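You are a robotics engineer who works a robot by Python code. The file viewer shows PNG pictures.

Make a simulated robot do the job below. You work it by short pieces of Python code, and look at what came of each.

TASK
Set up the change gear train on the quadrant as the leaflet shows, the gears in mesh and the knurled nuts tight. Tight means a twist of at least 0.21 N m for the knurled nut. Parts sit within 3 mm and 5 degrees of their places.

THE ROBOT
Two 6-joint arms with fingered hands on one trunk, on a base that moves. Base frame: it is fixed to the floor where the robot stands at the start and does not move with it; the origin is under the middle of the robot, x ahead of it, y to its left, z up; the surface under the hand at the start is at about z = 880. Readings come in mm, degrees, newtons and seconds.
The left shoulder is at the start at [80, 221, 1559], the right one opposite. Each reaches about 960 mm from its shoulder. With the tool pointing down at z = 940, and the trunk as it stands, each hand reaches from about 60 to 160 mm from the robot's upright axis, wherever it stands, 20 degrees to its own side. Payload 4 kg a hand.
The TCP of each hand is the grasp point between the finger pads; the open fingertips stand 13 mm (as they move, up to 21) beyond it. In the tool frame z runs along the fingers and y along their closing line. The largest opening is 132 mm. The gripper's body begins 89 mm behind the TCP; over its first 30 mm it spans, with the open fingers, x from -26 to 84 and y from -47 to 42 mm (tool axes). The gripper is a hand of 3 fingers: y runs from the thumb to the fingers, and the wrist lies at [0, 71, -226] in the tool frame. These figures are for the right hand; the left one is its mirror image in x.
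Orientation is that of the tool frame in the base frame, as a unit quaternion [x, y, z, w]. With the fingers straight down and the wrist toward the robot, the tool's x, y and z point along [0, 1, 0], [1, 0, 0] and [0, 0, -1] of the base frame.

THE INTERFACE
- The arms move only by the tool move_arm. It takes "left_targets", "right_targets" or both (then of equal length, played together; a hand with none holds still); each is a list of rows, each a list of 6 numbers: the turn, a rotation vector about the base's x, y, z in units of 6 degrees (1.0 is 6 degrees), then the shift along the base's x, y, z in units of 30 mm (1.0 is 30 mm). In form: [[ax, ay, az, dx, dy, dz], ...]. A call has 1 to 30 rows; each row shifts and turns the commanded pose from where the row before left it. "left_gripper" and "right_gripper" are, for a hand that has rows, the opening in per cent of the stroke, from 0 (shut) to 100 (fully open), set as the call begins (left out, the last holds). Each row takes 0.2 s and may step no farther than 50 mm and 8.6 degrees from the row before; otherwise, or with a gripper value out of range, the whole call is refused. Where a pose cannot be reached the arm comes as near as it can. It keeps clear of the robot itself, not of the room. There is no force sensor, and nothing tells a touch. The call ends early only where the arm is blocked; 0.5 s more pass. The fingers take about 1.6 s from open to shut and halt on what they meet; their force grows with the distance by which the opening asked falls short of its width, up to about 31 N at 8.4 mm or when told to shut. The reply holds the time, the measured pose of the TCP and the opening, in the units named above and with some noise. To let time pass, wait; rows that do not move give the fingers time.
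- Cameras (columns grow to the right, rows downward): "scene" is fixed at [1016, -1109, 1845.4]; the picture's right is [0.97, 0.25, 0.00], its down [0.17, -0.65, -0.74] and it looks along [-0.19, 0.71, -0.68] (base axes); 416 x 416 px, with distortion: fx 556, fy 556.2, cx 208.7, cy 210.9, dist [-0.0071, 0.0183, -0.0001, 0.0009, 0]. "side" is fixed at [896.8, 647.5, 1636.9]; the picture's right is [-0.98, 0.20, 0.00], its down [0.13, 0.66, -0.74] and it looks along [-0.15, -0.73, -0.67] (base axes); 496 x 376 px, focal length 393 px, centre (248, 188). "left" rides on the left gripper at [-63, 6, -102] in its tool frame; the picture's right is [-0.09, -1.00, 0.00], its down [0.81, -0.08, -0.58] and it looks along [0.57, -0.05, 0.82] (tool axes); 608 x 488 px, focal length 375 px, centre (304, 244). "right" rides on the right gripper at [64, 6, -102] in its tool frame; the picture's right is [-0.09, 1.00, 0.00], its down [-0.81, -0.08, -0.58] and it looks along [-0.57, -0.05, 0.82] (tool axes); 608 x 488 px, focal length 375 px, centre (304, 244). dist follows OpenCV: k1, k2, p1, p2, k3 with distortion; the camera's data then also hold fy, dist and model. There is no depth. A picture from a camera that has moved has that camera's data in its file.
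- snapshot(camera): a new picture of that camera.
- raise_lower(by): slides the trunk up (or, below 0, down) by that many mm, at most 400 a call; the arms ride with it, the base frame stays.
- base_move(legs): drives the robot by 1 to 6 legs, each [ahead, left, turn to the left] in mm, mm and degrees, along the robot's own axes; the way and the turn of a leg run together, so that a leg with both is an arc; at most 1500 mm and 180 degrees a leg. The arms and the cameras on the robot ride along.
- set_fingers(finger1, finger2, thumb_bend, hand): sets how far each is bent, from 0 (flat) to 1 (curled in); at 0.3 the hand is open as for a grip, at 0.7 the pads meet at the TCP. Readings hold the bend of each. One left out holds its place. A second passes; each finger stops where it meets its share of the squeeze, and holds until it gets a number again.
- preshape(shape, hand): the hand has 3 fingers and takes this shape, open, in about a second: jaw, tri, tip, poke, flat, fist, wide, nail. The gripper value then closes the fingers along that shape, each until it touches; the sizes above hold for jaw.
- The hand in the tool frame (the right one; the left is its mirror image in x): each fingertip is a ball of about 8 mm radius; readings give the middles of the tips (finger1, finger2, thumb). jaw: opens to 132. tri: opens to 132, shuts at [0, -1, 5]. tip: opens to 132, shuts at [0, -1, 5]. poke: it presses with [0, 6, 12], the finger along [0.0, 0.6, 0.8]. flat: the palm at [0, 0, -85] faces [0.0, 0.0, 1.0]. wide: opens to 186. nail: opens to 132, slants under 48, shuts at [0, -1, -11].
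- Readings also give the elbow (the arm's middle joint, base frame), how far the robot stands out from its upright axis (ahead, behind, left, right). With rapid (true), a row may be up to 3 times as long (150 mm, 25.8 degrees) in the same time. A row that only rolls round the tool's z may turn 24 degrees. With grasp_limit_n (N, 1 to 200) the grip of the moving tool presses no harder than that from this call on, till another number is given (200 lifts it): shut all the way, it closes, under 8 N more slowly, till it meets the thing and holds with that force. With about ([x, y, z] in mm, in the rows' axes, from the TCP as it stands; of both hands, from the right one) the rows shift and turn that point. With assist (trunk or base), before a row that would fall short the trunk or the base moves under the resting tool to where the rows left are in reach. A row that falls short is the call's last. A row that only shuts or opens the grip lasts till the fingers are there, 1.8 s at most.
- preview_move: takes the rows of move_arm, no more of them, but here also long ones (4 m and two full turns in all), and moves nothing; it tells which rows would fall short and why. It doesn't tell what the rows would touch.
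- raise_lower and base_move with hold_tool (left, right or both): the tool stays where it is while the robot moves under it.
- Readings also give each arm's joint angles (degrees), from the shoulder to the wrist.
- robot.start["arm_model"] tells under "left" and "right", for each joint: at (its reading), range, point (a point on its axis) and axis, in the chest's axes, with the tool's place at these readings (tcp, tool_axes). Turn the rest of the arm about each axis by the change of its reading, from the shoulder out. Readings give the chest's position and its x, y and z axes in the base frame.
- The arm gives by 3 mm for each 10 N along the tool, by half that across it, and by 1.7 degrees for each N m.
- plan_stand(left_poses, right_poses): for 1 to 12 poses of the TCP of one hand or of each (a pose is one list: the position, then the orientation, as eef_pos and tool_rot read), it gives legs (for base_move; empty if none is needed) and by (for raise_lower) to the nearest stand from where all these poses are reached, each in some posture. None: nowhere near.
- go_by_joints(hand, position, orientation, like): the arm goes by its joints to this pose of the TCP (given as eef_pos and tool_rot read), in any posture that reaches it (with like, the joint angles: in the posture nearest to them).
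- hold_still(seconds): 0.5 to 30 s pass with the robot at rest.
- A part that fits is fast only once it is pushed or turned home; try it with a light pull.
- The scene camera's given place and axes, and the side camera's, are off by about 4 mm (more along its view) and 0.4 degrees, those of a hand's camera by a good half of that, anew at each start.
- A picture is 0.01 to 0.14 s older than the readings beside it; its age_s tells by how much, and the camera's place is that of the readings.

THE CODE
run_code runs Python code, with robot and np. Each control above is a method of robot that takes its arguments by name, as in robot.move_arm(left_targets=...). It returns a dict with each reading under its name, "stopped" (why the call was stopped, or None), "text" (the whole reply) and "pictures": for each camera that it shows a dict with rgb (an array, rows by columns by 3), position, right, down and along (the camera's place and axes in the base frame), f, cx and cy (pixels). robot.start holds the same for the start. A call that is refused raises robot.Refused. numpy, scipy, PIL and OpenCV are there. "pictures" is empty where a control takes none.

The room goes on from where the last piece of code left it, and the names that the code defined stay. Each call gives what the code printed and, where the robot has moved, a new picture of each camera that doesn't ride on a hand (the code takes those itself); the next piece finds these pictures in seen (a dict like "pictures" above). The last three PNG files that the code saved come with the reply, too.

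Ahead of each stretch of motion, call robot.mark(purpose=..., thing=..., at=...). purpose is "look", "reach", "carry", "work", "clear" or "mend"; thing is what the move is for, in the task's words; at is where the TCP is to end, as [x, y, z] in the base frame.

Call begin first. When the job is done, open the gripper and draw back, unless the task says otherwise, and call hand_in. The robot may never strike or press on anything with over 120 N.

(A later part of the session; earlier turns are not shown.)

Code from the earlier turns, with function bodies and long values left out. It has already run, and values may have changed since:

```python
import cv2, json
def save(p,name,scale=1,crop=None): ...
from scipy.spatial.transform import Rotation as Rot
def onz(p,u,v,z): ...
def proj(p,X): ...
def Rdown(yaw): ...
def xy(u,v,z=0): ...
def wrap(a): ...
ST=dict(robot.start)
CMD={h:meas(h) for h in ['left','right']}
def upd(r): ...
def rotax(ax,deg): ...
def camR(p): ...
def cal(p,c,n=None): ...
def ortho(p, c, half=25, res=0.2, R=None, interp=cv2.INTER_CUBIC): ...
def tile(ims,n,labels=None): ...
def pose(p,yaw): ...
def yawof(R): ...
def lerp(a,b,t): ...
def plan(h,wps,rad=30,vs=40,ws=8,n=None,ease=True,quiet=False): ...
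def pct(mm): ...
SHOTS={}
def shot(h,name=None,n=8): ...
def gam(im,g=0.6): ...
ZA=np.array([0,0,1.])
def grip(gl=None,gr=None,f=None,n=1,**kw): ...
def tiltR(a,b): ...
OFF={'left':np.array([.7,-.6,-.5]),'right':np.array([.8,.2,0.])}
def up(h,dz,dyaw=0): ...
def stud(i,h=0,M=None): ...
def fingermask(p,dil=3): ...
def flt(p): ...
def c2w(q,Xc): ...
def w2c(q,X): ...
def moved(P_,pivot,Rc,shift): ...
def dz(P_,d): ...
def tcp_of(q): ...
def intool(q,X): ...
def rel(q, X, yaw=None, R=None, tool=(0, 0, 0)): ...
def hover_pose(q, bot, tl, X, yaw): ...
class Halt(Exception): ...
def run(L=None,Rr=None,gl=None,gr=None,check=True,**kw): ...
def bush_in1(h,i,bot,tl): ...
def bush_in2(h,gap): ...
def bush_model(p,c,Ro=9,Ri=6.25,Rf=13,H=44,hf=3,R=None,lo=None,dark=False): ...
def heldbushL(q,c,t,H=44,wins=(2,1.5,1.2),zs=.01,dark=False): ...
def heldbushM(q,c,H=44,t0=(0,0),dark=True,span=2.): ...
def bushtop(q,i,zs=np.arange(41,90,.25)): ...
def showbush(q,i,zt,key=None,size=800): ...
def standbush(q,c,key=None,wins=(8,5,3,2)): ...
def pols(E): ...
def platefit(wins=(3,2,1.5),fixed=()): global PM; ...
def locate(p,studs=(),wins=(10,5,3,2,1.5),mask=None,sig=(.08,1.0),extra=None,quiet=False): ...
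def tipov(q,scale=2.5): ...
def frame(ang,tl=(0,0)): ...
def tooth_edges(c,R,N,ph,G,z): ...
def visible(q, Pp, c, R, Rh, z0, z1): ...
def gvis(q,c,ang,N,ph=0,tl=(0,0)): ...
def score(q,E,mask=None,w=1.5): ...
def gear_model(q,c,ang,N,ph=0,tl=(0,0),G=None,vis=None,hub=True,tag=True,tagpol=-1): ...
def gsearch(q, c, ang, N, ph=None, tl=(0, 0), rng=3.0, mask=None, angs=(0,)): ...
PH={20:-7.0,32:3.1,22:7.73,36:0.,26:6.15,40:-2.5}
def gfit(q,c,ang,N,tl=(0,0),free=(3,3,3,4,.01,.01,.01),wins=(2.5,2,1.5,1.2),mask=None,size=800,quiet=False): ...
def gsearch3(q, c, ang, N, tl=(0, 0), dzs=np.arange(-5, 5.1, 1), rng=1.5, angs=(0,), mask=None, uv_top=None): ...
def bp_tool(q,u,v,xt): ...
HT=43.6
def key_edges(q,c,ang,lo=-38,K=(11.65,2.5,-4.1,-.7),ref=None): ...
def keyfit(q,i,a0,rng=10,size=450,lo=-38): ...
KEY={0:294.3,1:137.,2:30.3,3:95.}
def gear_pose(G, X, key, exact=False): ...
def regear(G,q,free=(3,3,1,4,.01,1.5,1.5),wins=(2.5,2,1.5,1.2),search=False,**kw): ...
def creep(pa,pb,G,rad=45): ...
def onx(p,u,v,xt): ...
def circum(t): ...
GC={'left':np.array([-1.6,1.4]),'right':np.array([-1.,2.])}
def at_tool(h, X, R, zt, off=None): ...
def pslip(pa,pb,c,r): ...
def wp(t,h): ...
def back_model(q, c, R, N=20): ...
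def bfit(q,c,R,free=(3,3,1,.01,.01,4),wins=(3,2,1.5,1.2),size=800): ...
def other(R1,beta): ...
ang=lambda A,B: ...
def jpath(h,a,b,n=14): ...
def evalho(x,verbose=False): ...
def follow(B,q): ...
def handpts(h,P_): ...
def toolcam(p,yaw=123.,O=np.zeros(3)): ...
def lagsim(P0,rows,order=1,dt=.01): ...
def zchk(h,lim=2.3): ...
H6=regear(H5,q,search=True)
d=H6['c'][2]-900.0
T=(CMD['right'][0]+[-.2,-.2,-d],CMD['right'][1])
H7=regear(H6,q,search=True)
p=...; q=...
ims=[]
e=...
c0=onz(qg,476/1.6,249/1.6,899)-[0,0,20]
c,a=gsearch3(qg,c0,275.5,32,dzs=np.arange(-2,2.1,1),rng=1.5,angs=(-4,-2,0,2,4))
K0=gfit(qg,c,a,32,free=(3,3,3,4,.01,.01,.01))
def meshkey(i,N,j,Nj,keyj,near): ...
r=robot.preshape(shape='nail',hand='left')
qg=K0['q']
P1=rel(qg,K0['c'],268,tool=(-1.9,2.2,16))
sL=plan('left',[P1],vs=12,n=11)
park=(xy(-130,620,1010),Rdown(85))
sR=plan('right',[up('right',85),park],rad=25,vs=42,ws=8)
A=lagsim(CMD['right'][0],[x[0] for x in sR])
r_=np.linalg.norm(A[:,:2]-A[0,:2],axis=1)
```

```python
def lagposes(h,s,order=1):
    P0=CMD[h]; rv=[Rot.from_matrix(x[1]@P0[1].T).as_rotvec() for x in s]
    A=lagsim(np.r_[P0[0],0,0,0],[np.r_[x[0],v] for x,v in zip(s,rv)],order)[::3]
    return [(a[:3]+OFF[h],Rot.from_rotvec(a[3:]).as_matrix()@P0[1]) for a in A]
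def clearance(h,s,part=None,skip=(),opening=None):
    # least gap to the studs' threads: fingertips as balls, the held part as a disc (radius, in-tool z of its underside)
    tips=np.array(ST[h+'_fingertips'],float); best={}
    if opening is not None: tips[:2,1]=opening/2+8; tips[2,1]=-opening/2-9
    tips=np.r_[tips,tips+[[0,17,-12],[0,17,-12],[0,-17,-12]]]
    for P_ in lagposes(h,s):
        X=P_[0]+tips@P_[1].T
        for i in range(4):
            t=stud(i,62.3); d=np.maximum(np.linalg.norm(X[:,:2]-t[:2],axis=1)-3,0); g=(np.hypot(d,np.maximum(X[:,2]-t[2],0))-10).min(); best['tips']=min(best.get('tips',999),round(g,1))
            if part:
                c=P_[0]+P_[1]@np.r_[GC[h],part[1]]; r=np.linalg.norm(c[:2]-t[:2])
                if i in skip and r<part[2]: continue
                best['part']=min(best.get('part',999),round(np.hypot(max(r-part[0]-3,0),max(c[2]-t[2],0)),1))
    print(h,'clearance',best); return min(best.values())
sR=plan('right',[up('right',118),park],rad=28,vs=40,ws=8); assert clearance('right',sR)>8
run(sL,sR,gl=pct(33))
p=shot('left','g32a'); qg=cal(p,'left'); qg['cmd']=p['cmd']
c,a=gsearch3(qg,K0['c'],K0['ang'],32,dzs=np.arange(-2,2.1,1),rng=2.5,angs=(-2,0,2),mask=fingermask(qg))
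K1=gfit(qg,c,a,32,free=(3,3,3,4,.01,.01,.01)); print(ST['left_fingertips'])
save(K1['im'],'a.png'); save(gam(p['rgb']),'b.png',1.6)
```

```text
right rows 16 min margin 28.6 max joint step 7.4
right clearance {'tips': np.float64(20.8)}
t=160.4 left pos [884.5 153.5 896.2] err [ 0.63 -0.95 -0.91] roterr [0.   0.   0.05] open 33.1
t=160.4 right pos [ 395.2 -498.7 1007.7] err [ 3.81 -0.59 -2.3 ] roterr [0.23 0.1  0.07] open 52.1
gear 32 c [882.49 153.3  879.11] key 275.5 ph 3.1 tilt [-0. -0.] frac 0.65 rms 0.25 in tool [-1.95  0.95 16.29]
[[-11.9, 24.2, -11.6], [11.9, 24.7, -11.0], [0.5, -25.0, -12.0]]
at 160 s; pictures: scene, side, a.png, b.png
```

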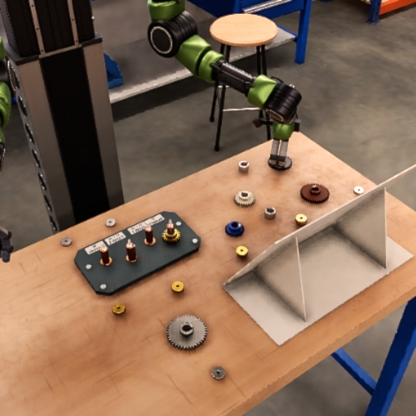

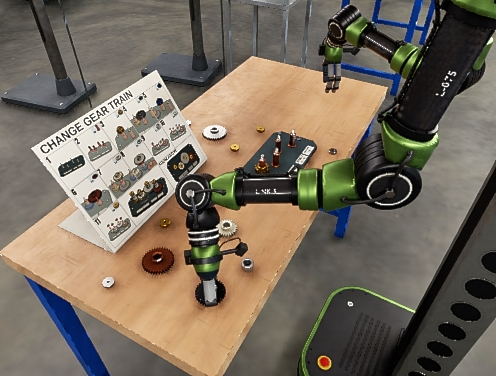

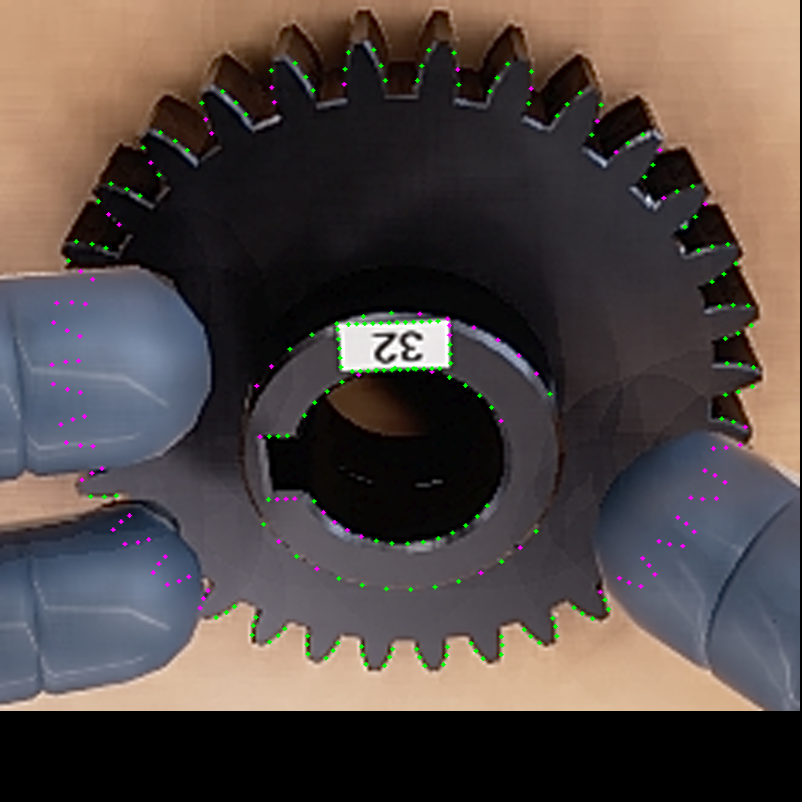

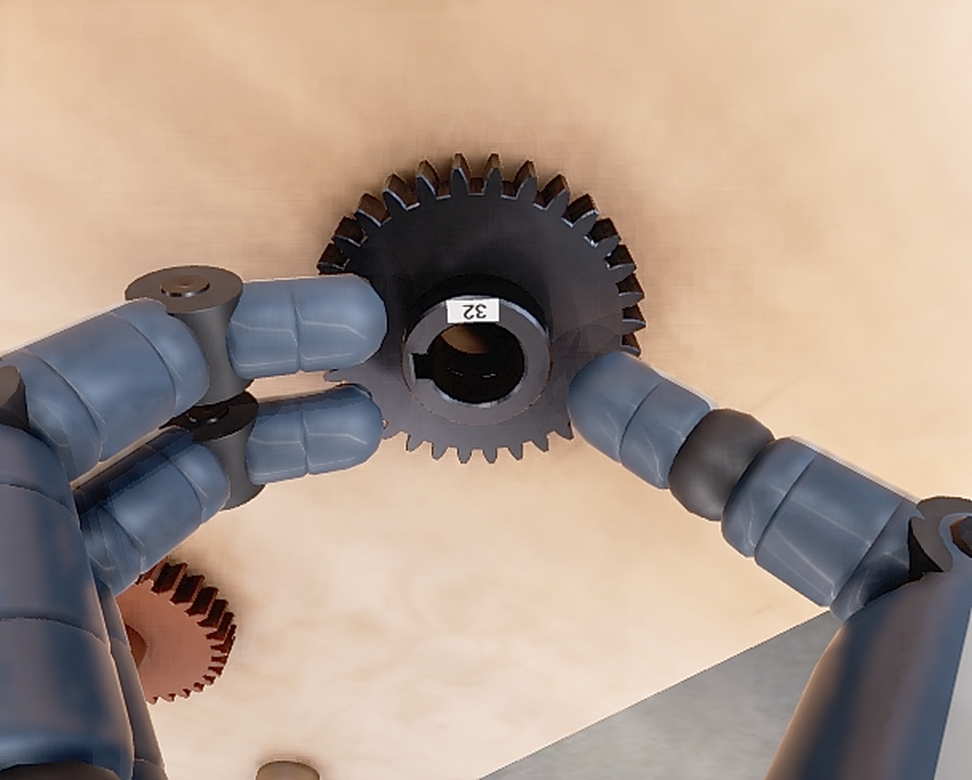

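```python
def camq(p):
    q=cal(p,p['hand']); q['cmd']=p['cmd']; return q
def tablefit(G,name,h='left',search=True,**kw):
    p=shot(h,name); q=camq(p); N=G['N']; c,a=G['c'],G['ang']
    if search: c,a=gsearch3(q,c,a,N,dzs=np.arange(-2,2.1,1),rng=2,angs=(-2,0,2),mask=fingermask(q) if N!=22 else None)
    return gfit(q,c,a,N,free=kw.get('free',(3,3,3,4,.01,.01,.01)))
P2=rel(qg,K1['c'],268,tool=(-2,2.1,7.8)); c0=CMD['left']
run([lerp(c0,P2,.5),lerp(c0,P2,.85),P2])
K2=tablefit(K1,'g32b')
zt=intool(K2['q'],K2['c'])[2]
if zt<10.8:
    grip(gl=0,f=15); print(circum(ST['left_fingertips']))
    K2=tablefit(K2,'g32c')
save(K2['im'],'a.png'); save(gam(K2['q']['rgb']),'b.png',1.6)
```

```text
t=161.5 left pos [885.7 154.7 888.1] err [ 1.73 -0.9  -0.51] roterr [0.   0.   0.05] open 33.2
gear 32 c [883.64 152.35 879.52] key 275.7 ph 3.1 tilt [-0. -0.] frac 0.6 rms 0.26 in tool [-1.98  1.51  9.18]
t=162.7 left pos [885.4 154.8 887.7] err [ 1.43 -0.8  -0.91] roterr [-0.11  0.    0.05] open 22.4
left tips [[-11.8, 18.7, -11.4], [11.9, 19.0, -11.5], [0.4, -19.3, -13.1]] [0.69, 0.69, 0.48]
[ 0.3  2.2 12.5]
gear 32 c [883.7  152.27 879.67] key 275.3 ph 3.1 tilt [-0. -0.] frac 0.57 rms 0.26 in tool [-1.71  1.87  8.83]
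at 163 s; pictures: scene, side, a.png, b.png
```

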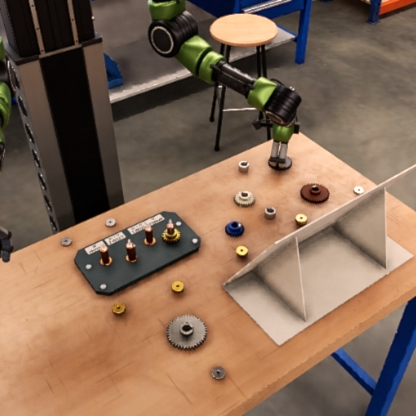

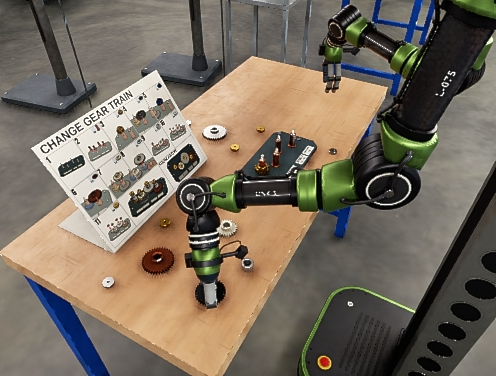

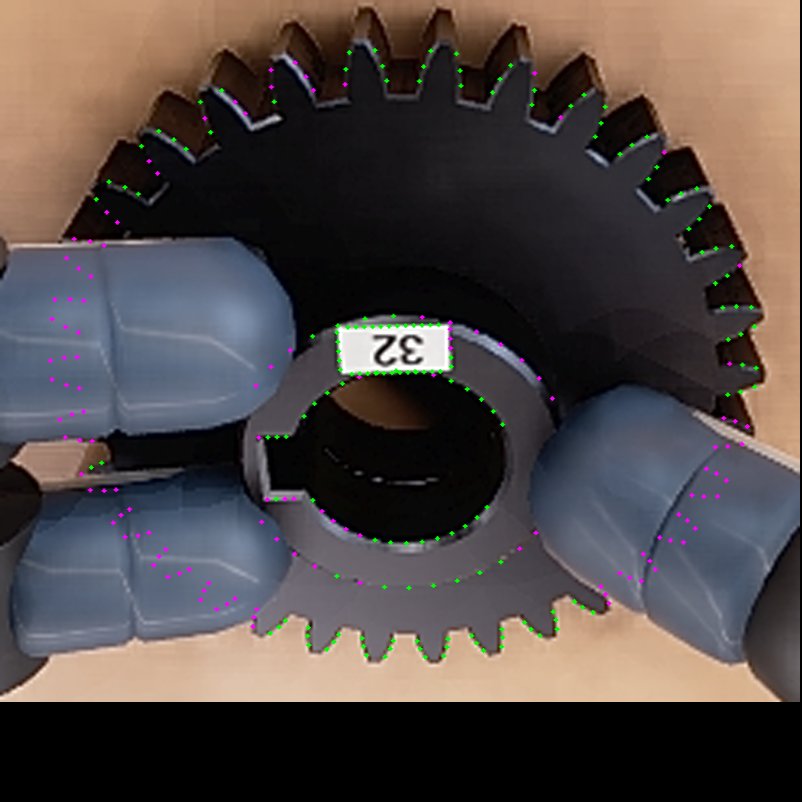

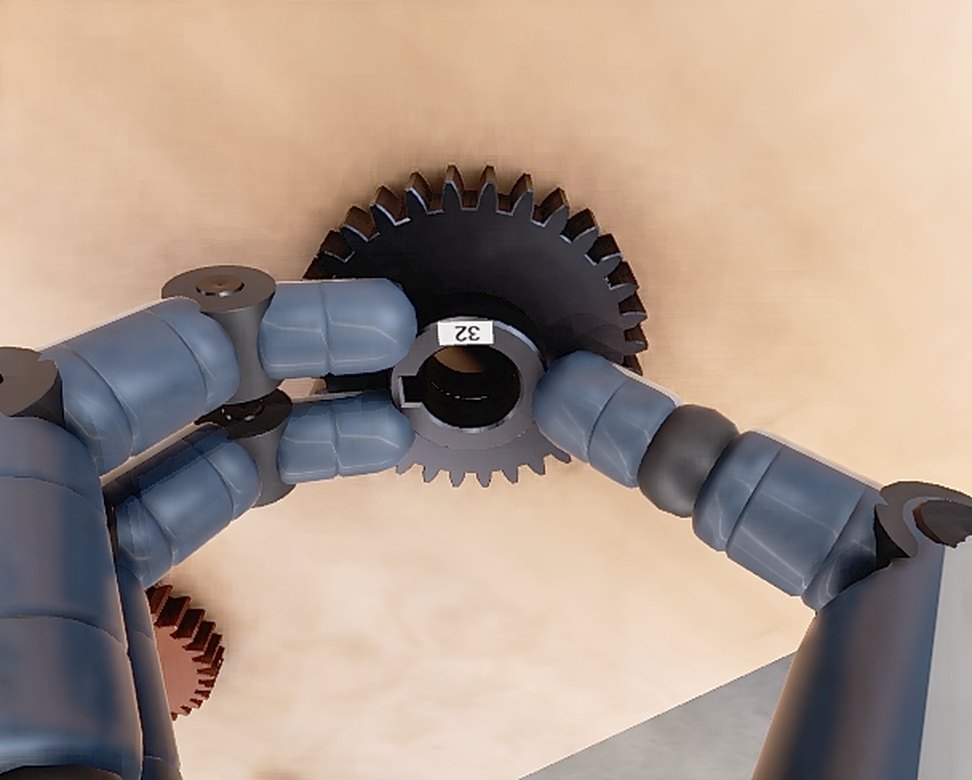

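```python
def held(G,name,h='left',plate=False,search=True):
    p=shot(h,name); q=locate(p) if plate else camq(p); return regear(G,q,search=search,free=(3,3,2,4,.01,2,2))
robot.mark(purpose='carry',thing='32-tooth gear',at=[float(x) for x in stud(1,13)])
run([up('left',d) for d in (2,6,11,15,17)])
K3=held(K2,'g32d'); creep(K2['q'],K3['q'],K2,25); print(circum(ST['left_fingertips']))
save(K3['im'],'a.png')
```

```text
t=164.2 left pos [884.3 155.  904.4] err [ 0.33 -0.6  -1.21] roterr [0.   0.   0.05] open 20.9
gear 32 c [882.74 152.41 894.74] key -85.8 ph 3.1 tilt [ 3.34 -0.34] frac 0.62 rms 0.27 in tool [-1.68  1.53  9.66]
creep px (array([3.98, 5.19]), 0.7740384936332703, 0.886)
[ 0.2  3.2 11.9]
at 164 s; pictures: scene, side, a.png
```

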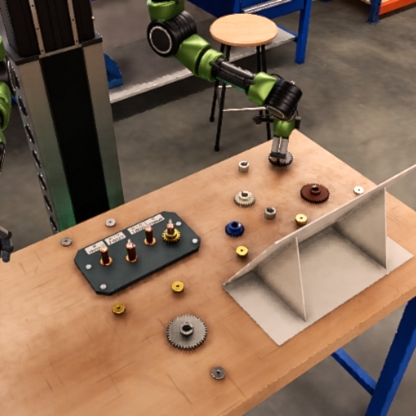

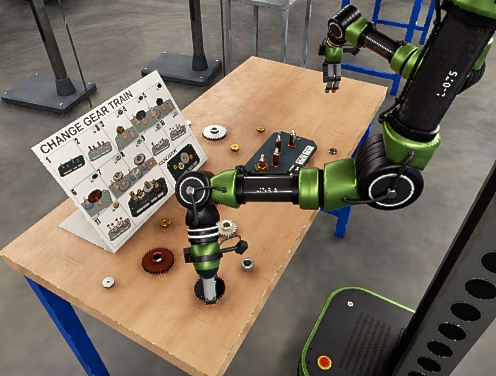

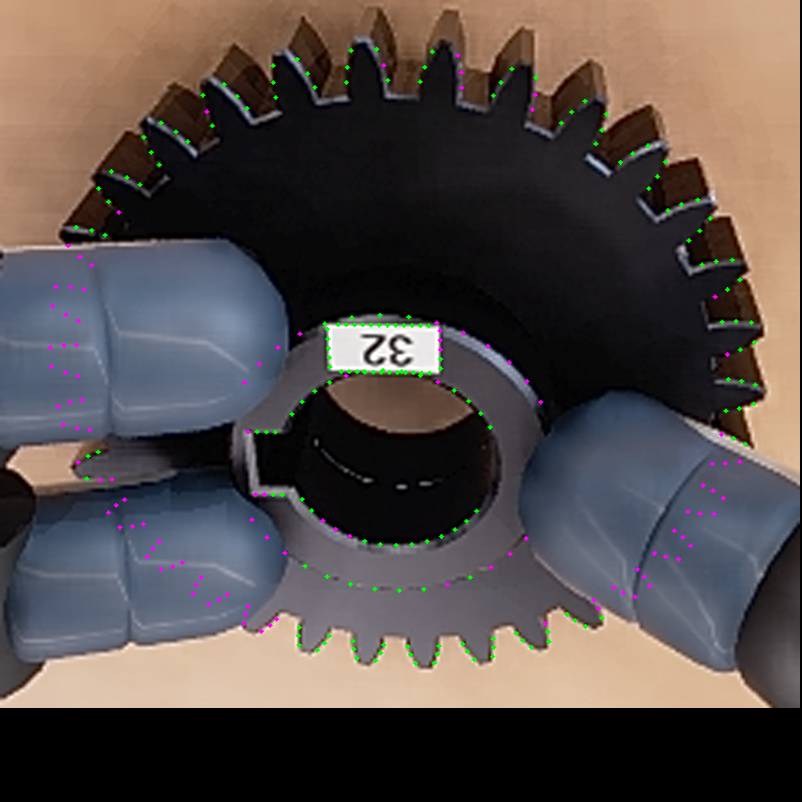

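```python
def intilt(G):
    R=G['q']['cmd'][1].T@frame(G['ang'],G['tl']); a=R[:,2]; c=intool(G['q'],G['c'])
    return 'finger side z %.2f thumb side z %.2f x-tilt %.1f'%(c[2]+19*a[1],c[2]-21*a[1],np.degrees(a[0]))
print(intilt(K2),'|',intilt(K3))
c0=CMD['left']; T=(c0[0]+[-16,-26,10],rotax(ZA,-8)@c0[1])
run(plan('left',[T],vs=8,ws=3))
K4=held(K3,'g32e'); print(intilt(K4),circum(ST['left_fingertips']))
for nm,c,r in (('f1',(215,205),22),('f2',(215,272),22),('th',(372,252),22),('tag',(291,208),13)):
    print(nm,pslip(K2['q'],K3['q'],c,r),pslip(K3['q'],K4['q'],c,r))
save(K4['im'],'a.png')
```

```text
finger side z 8.83 thumb side z 8.83 x-tilt -0.0 | finger side z 10.77 thumb side z 8.44 x-tilt -0.2
left rows 7 min margin 19.7 max joint step 1.1
t=165.9 left pos [869.6 131.5 914.9] err [ 1.63  1.9  -0.71] roterr [0.13 0.22 0.13] open 20.9
gear 32 c [867.33 127.81 904.82] key -94.1 ph 3.1 tilt [ 1.66 -0.84] frac 0.56 rms 0.24 in tool [-1.81  1.51 10.08]
finger side z 10.68 thumb side z 9.43 x-tilt -0.5 [-0.7  2.2 12. ]
f1 [ 0.15 -1.11] [ 1.6 -0.4]
f2 [ 0.45 -1.26] [0.79 0.84]
th [-2.49  0.11] [ 1.73 -0.53]
tag [-2.33 -1.86] [ 3.07 -0.24]
at 166 s; pictures: scene, side, a.png
```

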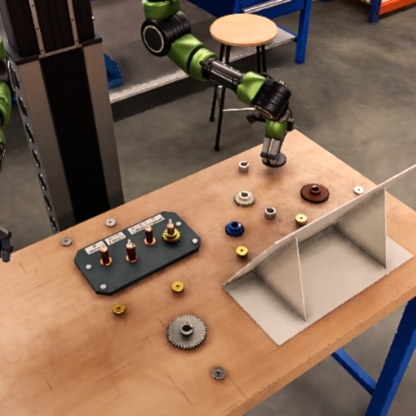

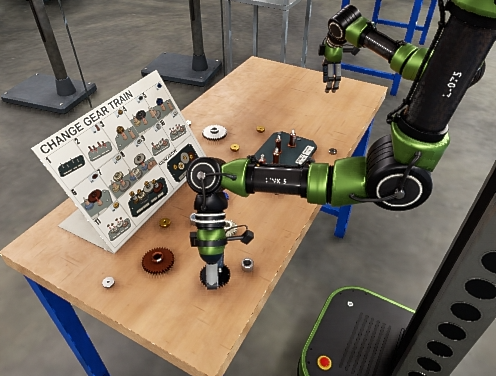

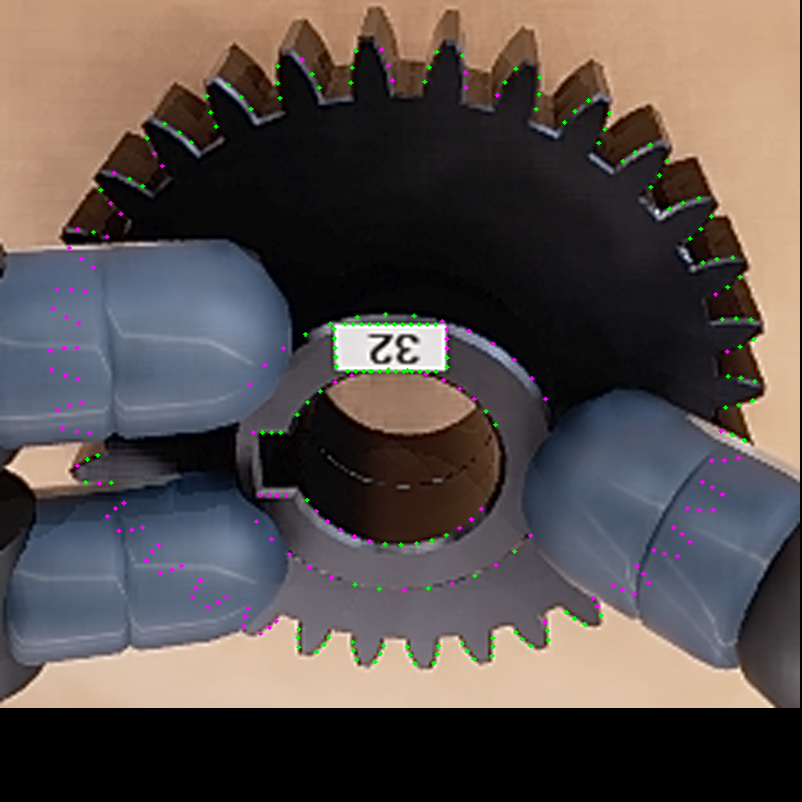

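```python
z=CMD['left'][0][2]+5
s=plan('left',[pose([858,72,z],240),pose([796,44,z],218)],rad=30,vs=15,ws=4.5)
run(s)
K5=held(K4,'g32f'); print(intilt(K5),circum(ST['left_fingertips']))
for nm,c,r in (('f1',(215,205),22),('f2',(215,272),22),('th',(372,252),22),('tag',(291,208),13)):
    print(nm,pslip(K4['q'],K5['q'],c,r))
save(K5['im'],'a.png')
```

```text
left rows 12 min margin 20.6 max joint step 2.1
t=168.6 left pos [797.6  44.8 918.4] err [ 1.6   0.8  -2.21] roterr [ 0.05 -0.15  0.05] open 20.9
gear 32 c [795.65  42.74 909.43] key -136.4 ph 3.1 tilt [ 0.61 -2.  ] frac 0.56 rms 0.27 in tool [-1.67  1.2   9.67]
finger side z 10.31 thumb side z 8.96 x-tilt -0.7 [-0.7  2.3 12. ]
f1 [-0.35 -1.76]
f2 [-0.2  -0.85]
th [-0.02  0.44]
tag [ 0.5  -0.18]
at 169 s; pictures: scene, side, a.png
```

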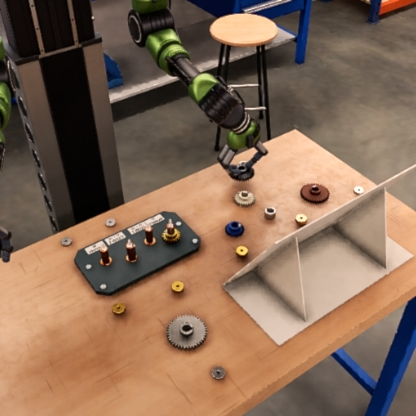

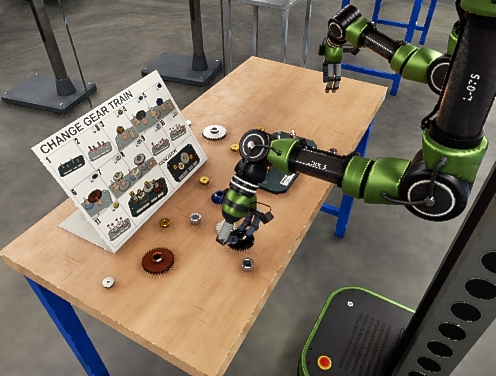

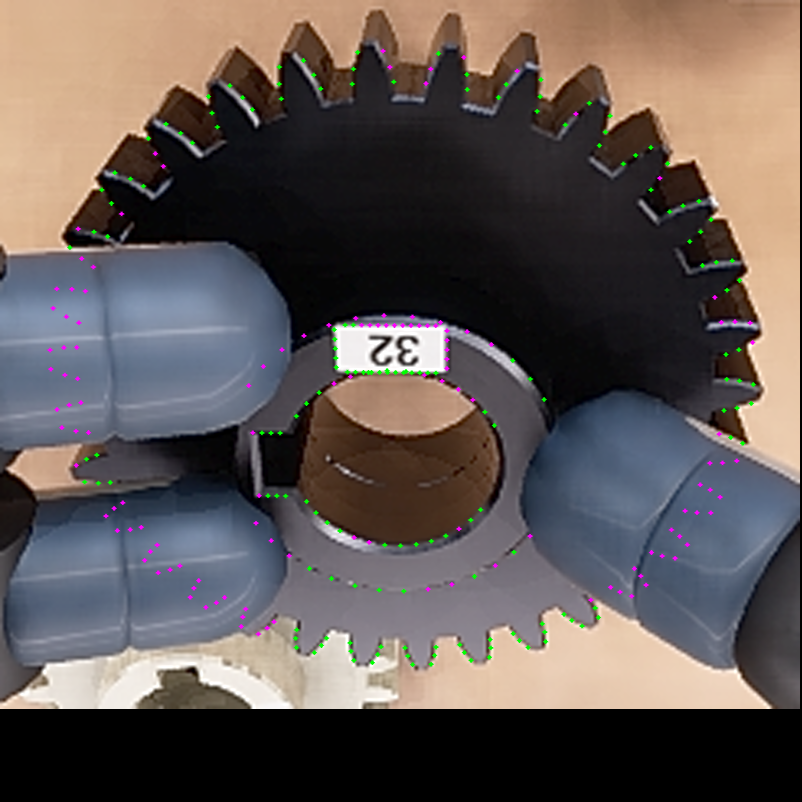

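```python
OFF['left']=np.array([1.8,-.6,-1.5])
hov=gear_pose(K5,stud(1,73),KEY[1]); print(hov[0],yawof(hov[1]),hov[1][:,2])
mid=lerp(CMD['left'],hov,.55); mid=(np.array([690,-100,hov[0][2]+16]),mid[1])
s=plan('left',[mid,dz(hov,16),hov],rad=[50,10],vs=17,ws=4.5)
assert clearance('left',s,part=(34,10,3),skip=(1,))>7
robot.mark(purpose='carry',thing='32-tooth gear',at=[float(x) for x in hov[0]])
run(s)
K6=held(K5,'g32g',plate=True); print(intilt(K6),'off',K6['c']-stud(1,73))
save(K6['im'],'a.png'); save(gam(K6['q']['rgb']),'b.png',1.6)
```

```text
[ 634.9  -244.72  978.7 ] 134.91897515850928 [-0.01  0.03 -1.  ]
left rows 24 min margin 31.0 max joint step 3.1
left clearance {'tips': np.float64(25.2), 'part': np.float64(15.6)}
t=174.2 left pos [ 634.8 -244.6  977.1] err [-0.1   0.12 -1.6 ] roterr [0.21 0.03 0.02] open 20.4
locate [-0.01  0.01 -0.01 -0.01  0.04 -0.39] inliers 136 of 139 rms 0.19 sd [0.26 0.24 0.1 ] tcp-cmd [ 0.05 -1.91  0.14]
gear 32 c [ 634.22 -246.1   966.05] key 142.4 ph 3.1 tilt [0.93 2.12] frac 0.43 rms 0.32 in tool [ 0.3   0.45 12.81]
finger side z 12.74 thumb side z 12.88 x-tilt -1.6 off [-2.67 -3.13 -1.55]
at 174 s; pictures: scene, side, a.png, b.png
```

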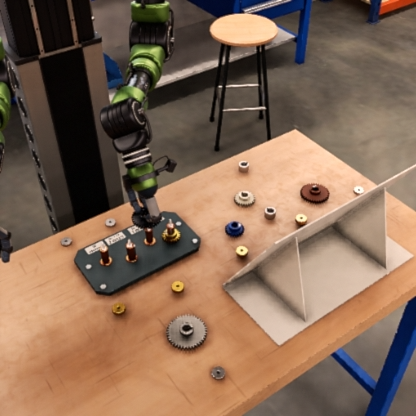

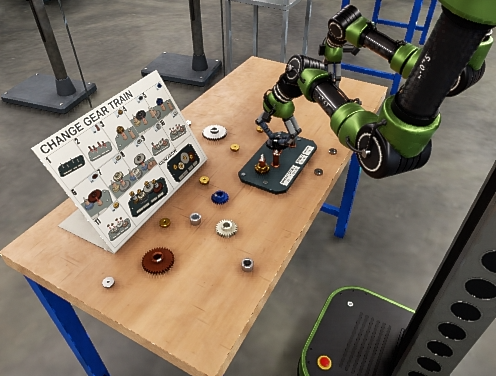

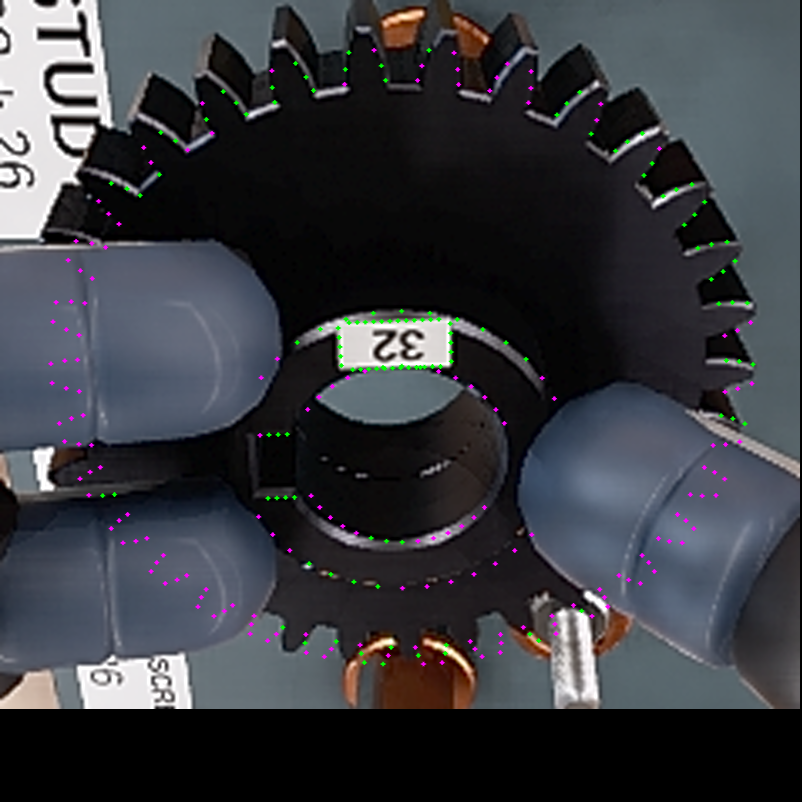

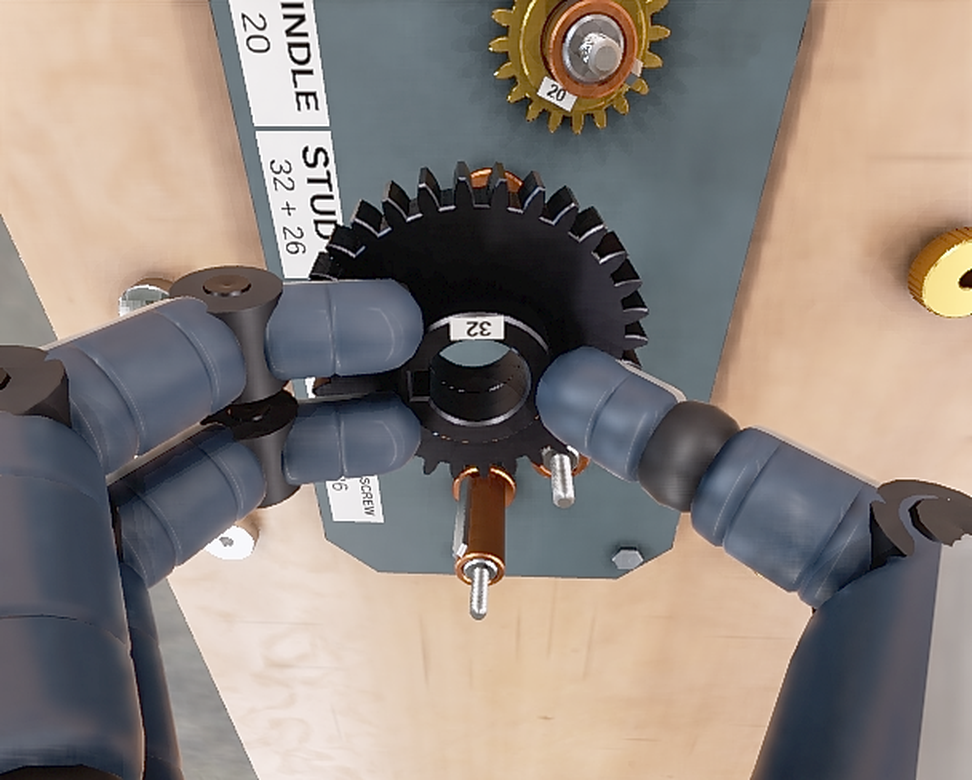

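```python
def gtilt(G,q,tls=np.arange(-9,9.1,1.5),angs=(-4,-2,0,2,4),dzs=(-2,-1,0,1),utop=None):
    # search tilt about the tool's x with the hub top tied to its place in the picture
    N=G['N']; qa=G['q']; M=camR(q)@camR(qa).T; R0=M@frame(G['ang'],G['tl']); top0=c2w(q,w2c(qa,G['c']+frame(G['ang'],G['tl'])[:,2]*20)); m=fingermask(q) if N!=22 else None
    tp=0 if N in(26,40) else -1
    def unpack(R):
        a=R[:,2]; tl=np.degrees([-a[1],a[0]]); R2=tiltR(*tl).T@R; return np.degrees(np.arctan2(R2[1,0],R2[0,0])),tl
    a0,t0=unpack(R0); best=(-1,)
    for dx in np.arange(-3,3.1,.5):
        for dy in np.arange(-3,3.1,.5):
            for da in angs:
                s=score(q,gear_model(q,top0+[dx,dy,0]-R0[:,2]*20,a0+da,N,PH[N],t0,tagpol=tp)[1:],m)
                if s>best[0]: best=(s,top0+[dx,dy,0],da)
    u=proj(q,best[1]); da0=best[2]; res=[]; Rt=q['cmd'][1]
    for d in dzs:
        top=onz(q,*u,top0[2]+d)
        for t in tls:
            for t2 in (-3,0,3):
                for da in (da0-1.5,da0,da0+1.5):
                    R=rotax(Rt[:,0],t)@rotax(Rt[:,1],t2)@R0@rotax(ZA,da); a,tl=unpack(R); c=top-R[:,2]*20
                    res.append((score(q,gear_model(q,c,a,N,PH[N],tl,tagpol=tp),m),c,a,tl))
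    res.sort(key=lambda r:-r[0]); F=[gfit(q,r[1],r[2],N,r[3],free=(3,3,2,4,.01,3,3),quiet=True) for r in res[:5]]; Gb=max(F,key=lambda g:g['inf']['frac'])
    return gfit(q,Gb['c'],Gb['ang'],N,Gb['tl'],free=(3,3,2,4,.01,3,3),wins=(1.5,1.2))
K6=gtilt(K5,K6['q']); print(intilt(K6),'off',K6['c']-stud(1,73),ST['left_fingertips'])
for nm,c,r in (('f1',(215,205),22),('f2',(215,272),22),('th',(372,252),22),('tag',(291,208),13)):
    print(nm,pslip(K5['q'],K6['q'],c,r))
save(K6['im'],'a.png')
```

```text
gear 32 c [ 634.54 -243.5   968.13] key 139.9 ph 3.1 tilt [4.63 2.68] frac 0.62 rms 0.27 in tool [-1.77  2.13 10.82]
finger side z 9.75 thumb side z 12.00 x-tilt 0.6 off [-2.36 -0.53  0.53] [[-12.3, 17.9, -11.0], [11.7, 17.9, -11.5], [-0.3, -19.6, -10.6]]
f1 [6.86 2.29]
f2 [7.15 2.07]
th [ 0.7  -3.28]
tag [ 5.72 -0.53]
at 174 s; pictures: a.png
```

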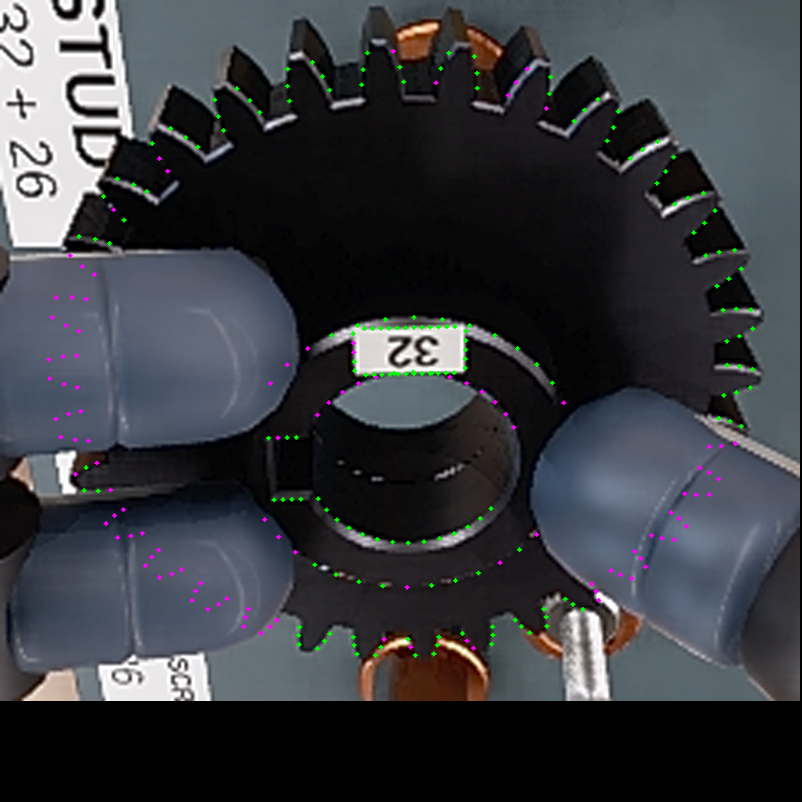

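```python
T=gear_pose(K6,stud(1,48),KEY[1],exact=True); c0=CMD['left']; print(T[0]-c0[0],T[1][:,2])
def seq(c0,T,lat,ver):
    out=[]
    for a,b in zip(lat,ver):
        P_=lerp(c0,T,a); out.append((np.r_[P_[0][:2],c0[0][2]+(T[0][2]-c0[0][2])*b],P_[1]))
    return out
run(seq(c0,T,[.5,.9,1,1,1],[.12,.38,.66,.9,1])); zchk('left')
p=shot('left','g32h'); q=locate(p); K7=gtilt(K6,q,tls=np.arange(-3,3.1,1.5),dzs=(-1,0,1)); print(intilt(K7),'off',K7['c']-stud(1,48),ST['left_fingertips'])
save(K7['im'],'a.png'); save(gam(p['rgb']),'b.png',1.6)
```

```text
[  1.88   1.41 -25.3 ] [ 0.03 -0.05 -1.  ]
t=175.7 left pos [ 636.8 -242.5  953.3] err [ 0.03  0.81 -0.1 ] roterr [-0.09 -0.06 -0.23] open 21.0
locate [-0.06  0.    0.02  0.52  0.21  0.91] inliers 158 of 158 rms 0.18 sd [0.26 0.22 0.09] tcp-cmd [0.33 0.03 0.2 ]
gear 32 c [ 637.66 -241.34  942.99] key 140.1 ph 3.1 tilt [-3.46 -3.51] frac 0.62 rms 0.24 in tool [-1.89  1.56 10.52]
finger side z 11.08 thumb side z 9.90 x-tilt 0.6 off [0.76 1.63 0.39] [[-11.5, 18.6, -11.1], [11.7, 17.9, -11.5], [0.3, -19.0, -13.1]]
at 176 s; pictures: scene, side, a.png, b.png
```

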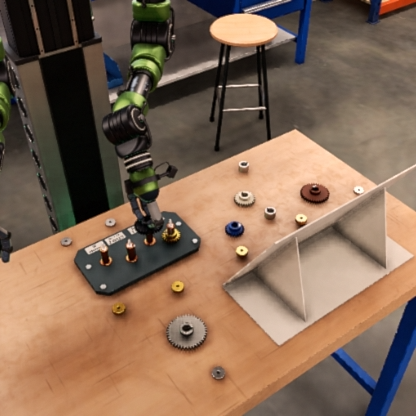

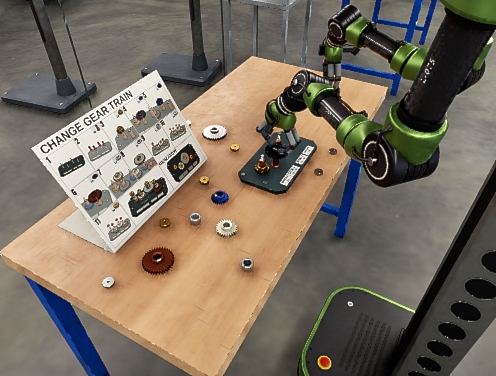

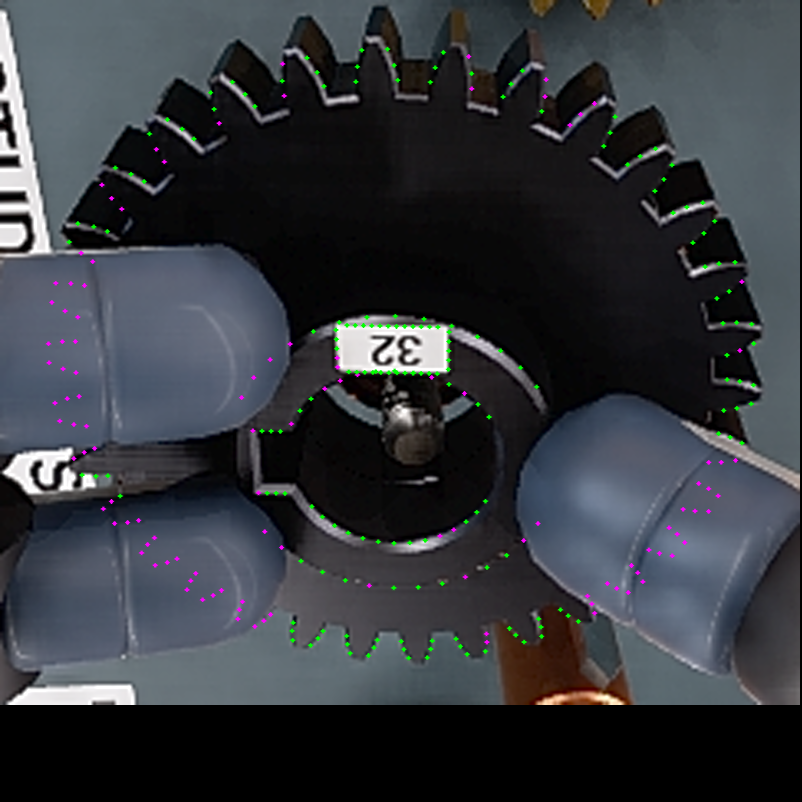

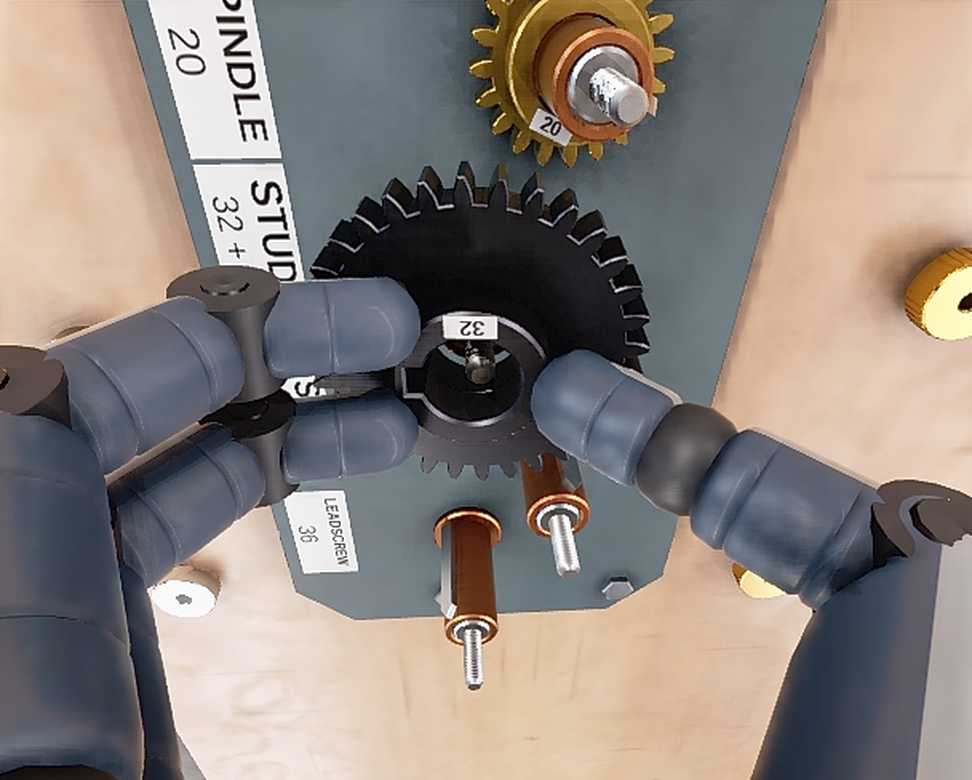

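```python
def gear_pose2(G,X,key,share=0.):
    # like gear_pose, but the hand stays upright save for a share of the gear's tilt in the grip
    q=G['q']; T=tcp_of(q); R=q['cmd'][1]; b=R.T@(G['c']-T); Rl=gear_pose(G,X,key,exact=True)[1]; Rn=lerp((T,Rdown(yawof(Rl))),(T,Rl),share)[1]
    return (np.asarray(X)-Rn@b-(T-q['cmd'][0]),Rn)
T=gear_pose2(K7,stud(1,46.5),KEY[1],.4); c0=CMD['left']; print(T[0]-c0[0],T[1][:,2])
run([lerp(c0,T,.5),T]); zchk('left')
p=shot('left','g32i'); q=locate(p); K8=gtilt(K7,q,tls=np.arange(-4.5,4.6,1.5),dzs=(-1,0,1)); print(intilt(K8),'off',K8['c']-stud(1,46.5),ST['left_fingertips'])
save(K8['im'],'a.png')
```

```text
[-0.28 -2.19 -1.99] [-0.01  0.01 -1.  ]
t=176.8 left pos [ 637.4 -245.6  951.7] err [ 0.91 -0.1   0.29] roterr [ 0.07  0.24 -0.13] open 21.0
locate [-0.02 -0.05  0.    1.03 -0.16 -0.15] inliers 147 of 149 rms 0.18 sd [0.28 0.28 0.08] tcp-cmd [ 1.51 -1.83  0.05]
gear 32 c [ 637.71 -244.93  941.05] key 140.6 ph 3.1 tilt [-0.45 -0.83] frac 0.62 rms 0.26 in tool [-1.57  1.76 10.43]
finger side z 10.95 thumb side z 9.84 x-tilt 0.5 off [ 0.81 -1.96 -0.05] [[-11.5, 18.6, -11.1], [11.7, 17.9, -11.5], [0.3, -19.0, -13.1]]
at 177 s; pictures: scene, side, a.png
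```

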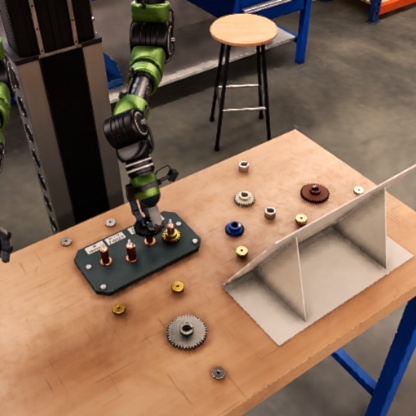

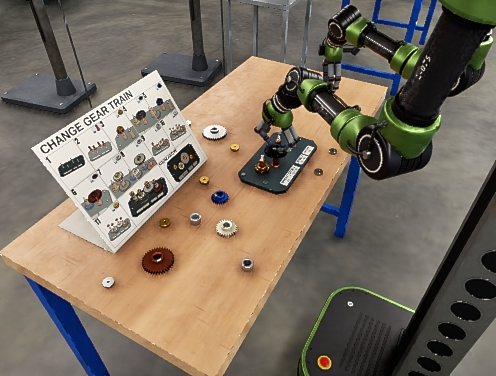

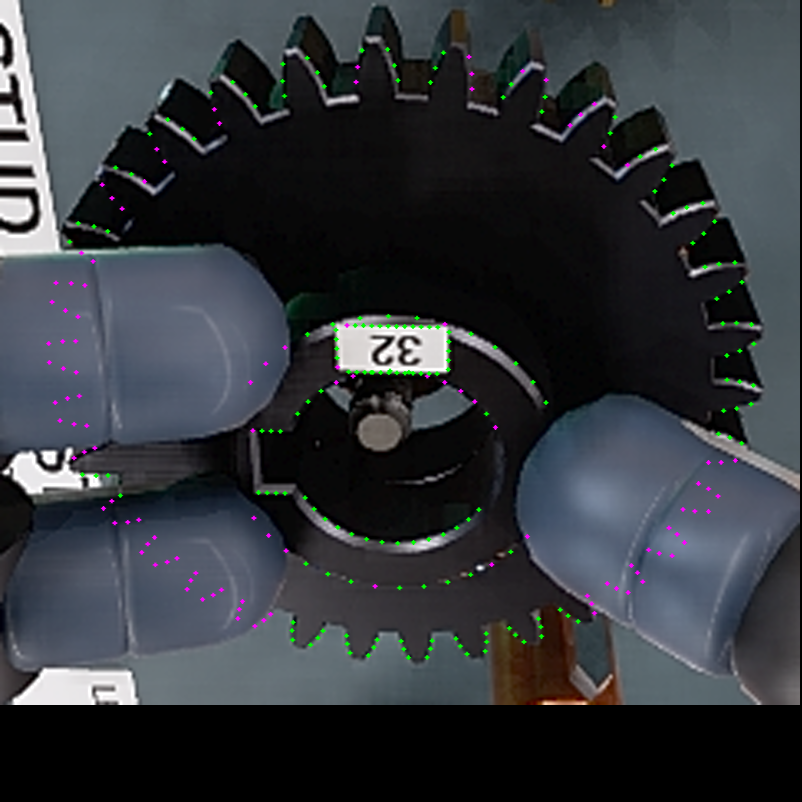

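```python
def trim(G,i,h_,name,gain=.85,hand='left',tls=np.arange(-3,3.1,1.5)):
    e=G['c']-stud(i,h_); T=(CMD[hand][0]-e*[gain,gain,1],CMD[hand][1])
    run(*(([T],None) if hand=='left' else (None,[T])))
    q=locate(shot(hand,name),quiet=True); G2=gtilt(G,q,tls=tls,dzs=(-1,0,1)); print(intilt(G2),'off',G2['c']-stud(i,h_)); return G2
K9=trim(K8,1,45.8,'g32j')
e=K9['c']-stud(1,45.8)
if np.hypot(*e[:2])<1.1:
    T=(CMD['left'][0]-[e[0]*.5,e[1]*.5,0],CMD['left'][1])
    run([dz(T,-2),dz(T,-4.5),dz(T,-7.5),dz(T,-9.5)]); zchk('left')
    q=locate(shot('left','g32k')); K9=gtilt(K9,q,tls=np.arange(-4.5,4.6,1.5),dzs=(-1,0,1)); print(intilt(K9),'off',K9['c']-stud(1,36.3))
save(K9['im'],'a.png')
```

```text
t=177.4 left pos [ 637.6 -245.1  950.2] err [ 1.8  -1.27 -0.56] roterr [ 0.07  0.24 -0.13] open 21.0
gear 32 c [ 637.31 -242.98  939.67] key 140.6 ph 3.1 tilt [-0.32 -0.8 ] frac 0.6 rms 0.25 in tool [-1.62  1.68 10.39]
finger side z 10.88 thumb side z 9.84 x-tilt 0.6 off [ 0.42 -0.01 -0.73]
t=178.6 left pos [ 636.8 -245.2  941.2] err [ 1.21 -1.37 -0.06] roterr [ 0.07  0.24 -0.13] open 20.5
locate [ 0.05  0.05 -0.04 -1.21 -1.16  0.92] inliers 162 of 163 rms 0.19 sd [0.23 0.19 0.07] tcp-cmd [ 1.77 -1.41  0.27]
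gear 32 c [ 637.08 -242.85  931.06] key 140.4 ph 3.1 tilt [-0.63 -0.53] frac 0.62 rms 0.31 in tool [-1.56  1.74 10.49]
finger side z 10.98 thumb side z 9.94 x-tilt 0.2 off [0.18 0.12 0.16]
at 179 s; pictures: scene, side, a.png
```

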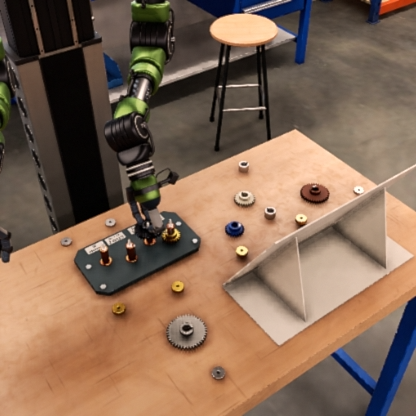

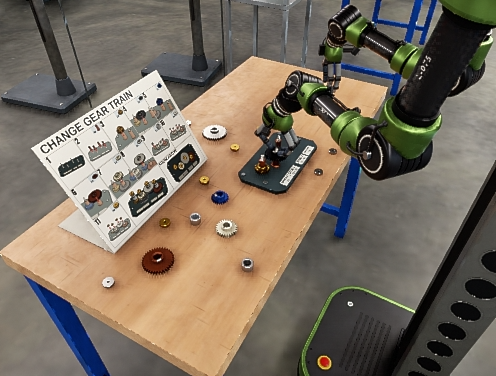

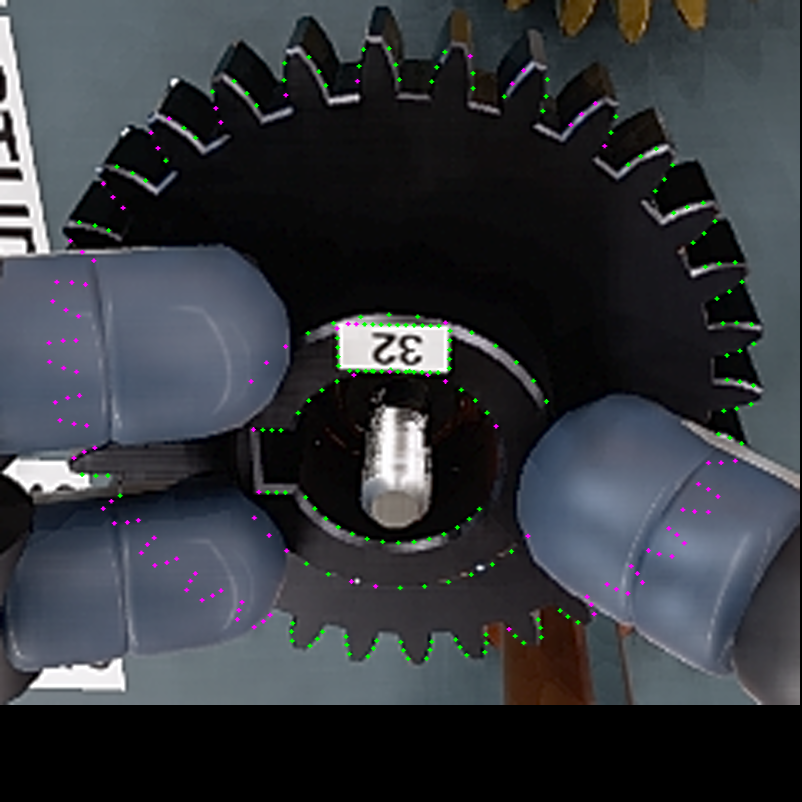

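```python
def slide(G,i,h_,key,hand='left',vs=8):
    c0=CMD[hand]; Rz=rotax(ZA,wrap(key-G['ang'])); piv=G['c']-(tcp_of(G['q'])-c0[0]); e=G['c']-stud(i,h_)
    T=moved(c0,piv,Rz,-e*[.5,.5,1]); s=plan(hand,[T],vs=vs,ws=3,quiet=True); run(*((s,None) if hand=='left' else (None,s))); return zchk(hand)
mk=meshkey(1,32,0,20,295.1,142); print(mk)
slide(K9,1,16,mk)
p=shot('left','g32l'); q=locate(p); K10=gtilt(K9,q,tls=np.arange(-3,3.1,1.5),dzs=(-1,0,1)); print(intilt(K10),'off',K10['c']-stud(1,16))
N20=gfit(q,stud(0,2.2),295.1,20,free=(.5,.5,1,3,.01,.01,.01)); print('mesh key',meshkey(1,32,0,20,N20['ang'],K10['ang']),'now',K10['ang'])
save(N20['im'],'a.png'); save(gam(p['rgb']),'b.png',1.6)
```

```text
144.26359460804454
t=179.7 left pos [ 637.  -243.8  920.1] err [ 1.34  0.06 -0.71] roterr [0.03 0.34 0.06] open 20.1
locate [ 0.07 -0.02 -0.08  0.39  0.2   1.36] inliers 164 of 165 rms 0.22 sd [0.2  0.15 0.06] tcp-cmd [ 1.37 -1.23 -0.03]
gear 32 c [ 636.73 -245.34  906.67] key 146.3 ph 3.1 tilt [-3.49 -1.92] frac 0.41 rms 0.33 in tool [ 0.33 -0.11 14.11]
finger side z 15.57 thumb side z 12.50 x-tilt -1.2 off [-0.16 -2.37 -3.94]
gear 20 c [ 683.89 -221.25  897.09] key 295.0 ph -7.0 tilt [ 0. -0.] frac 0.49 rms 0.29 in tool [-48.57 -20.63  23.24]
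mesh key 144.3284697045274 now 146.31804037978526
at 180 s; pictures: scene, side, a.png, b.png
```

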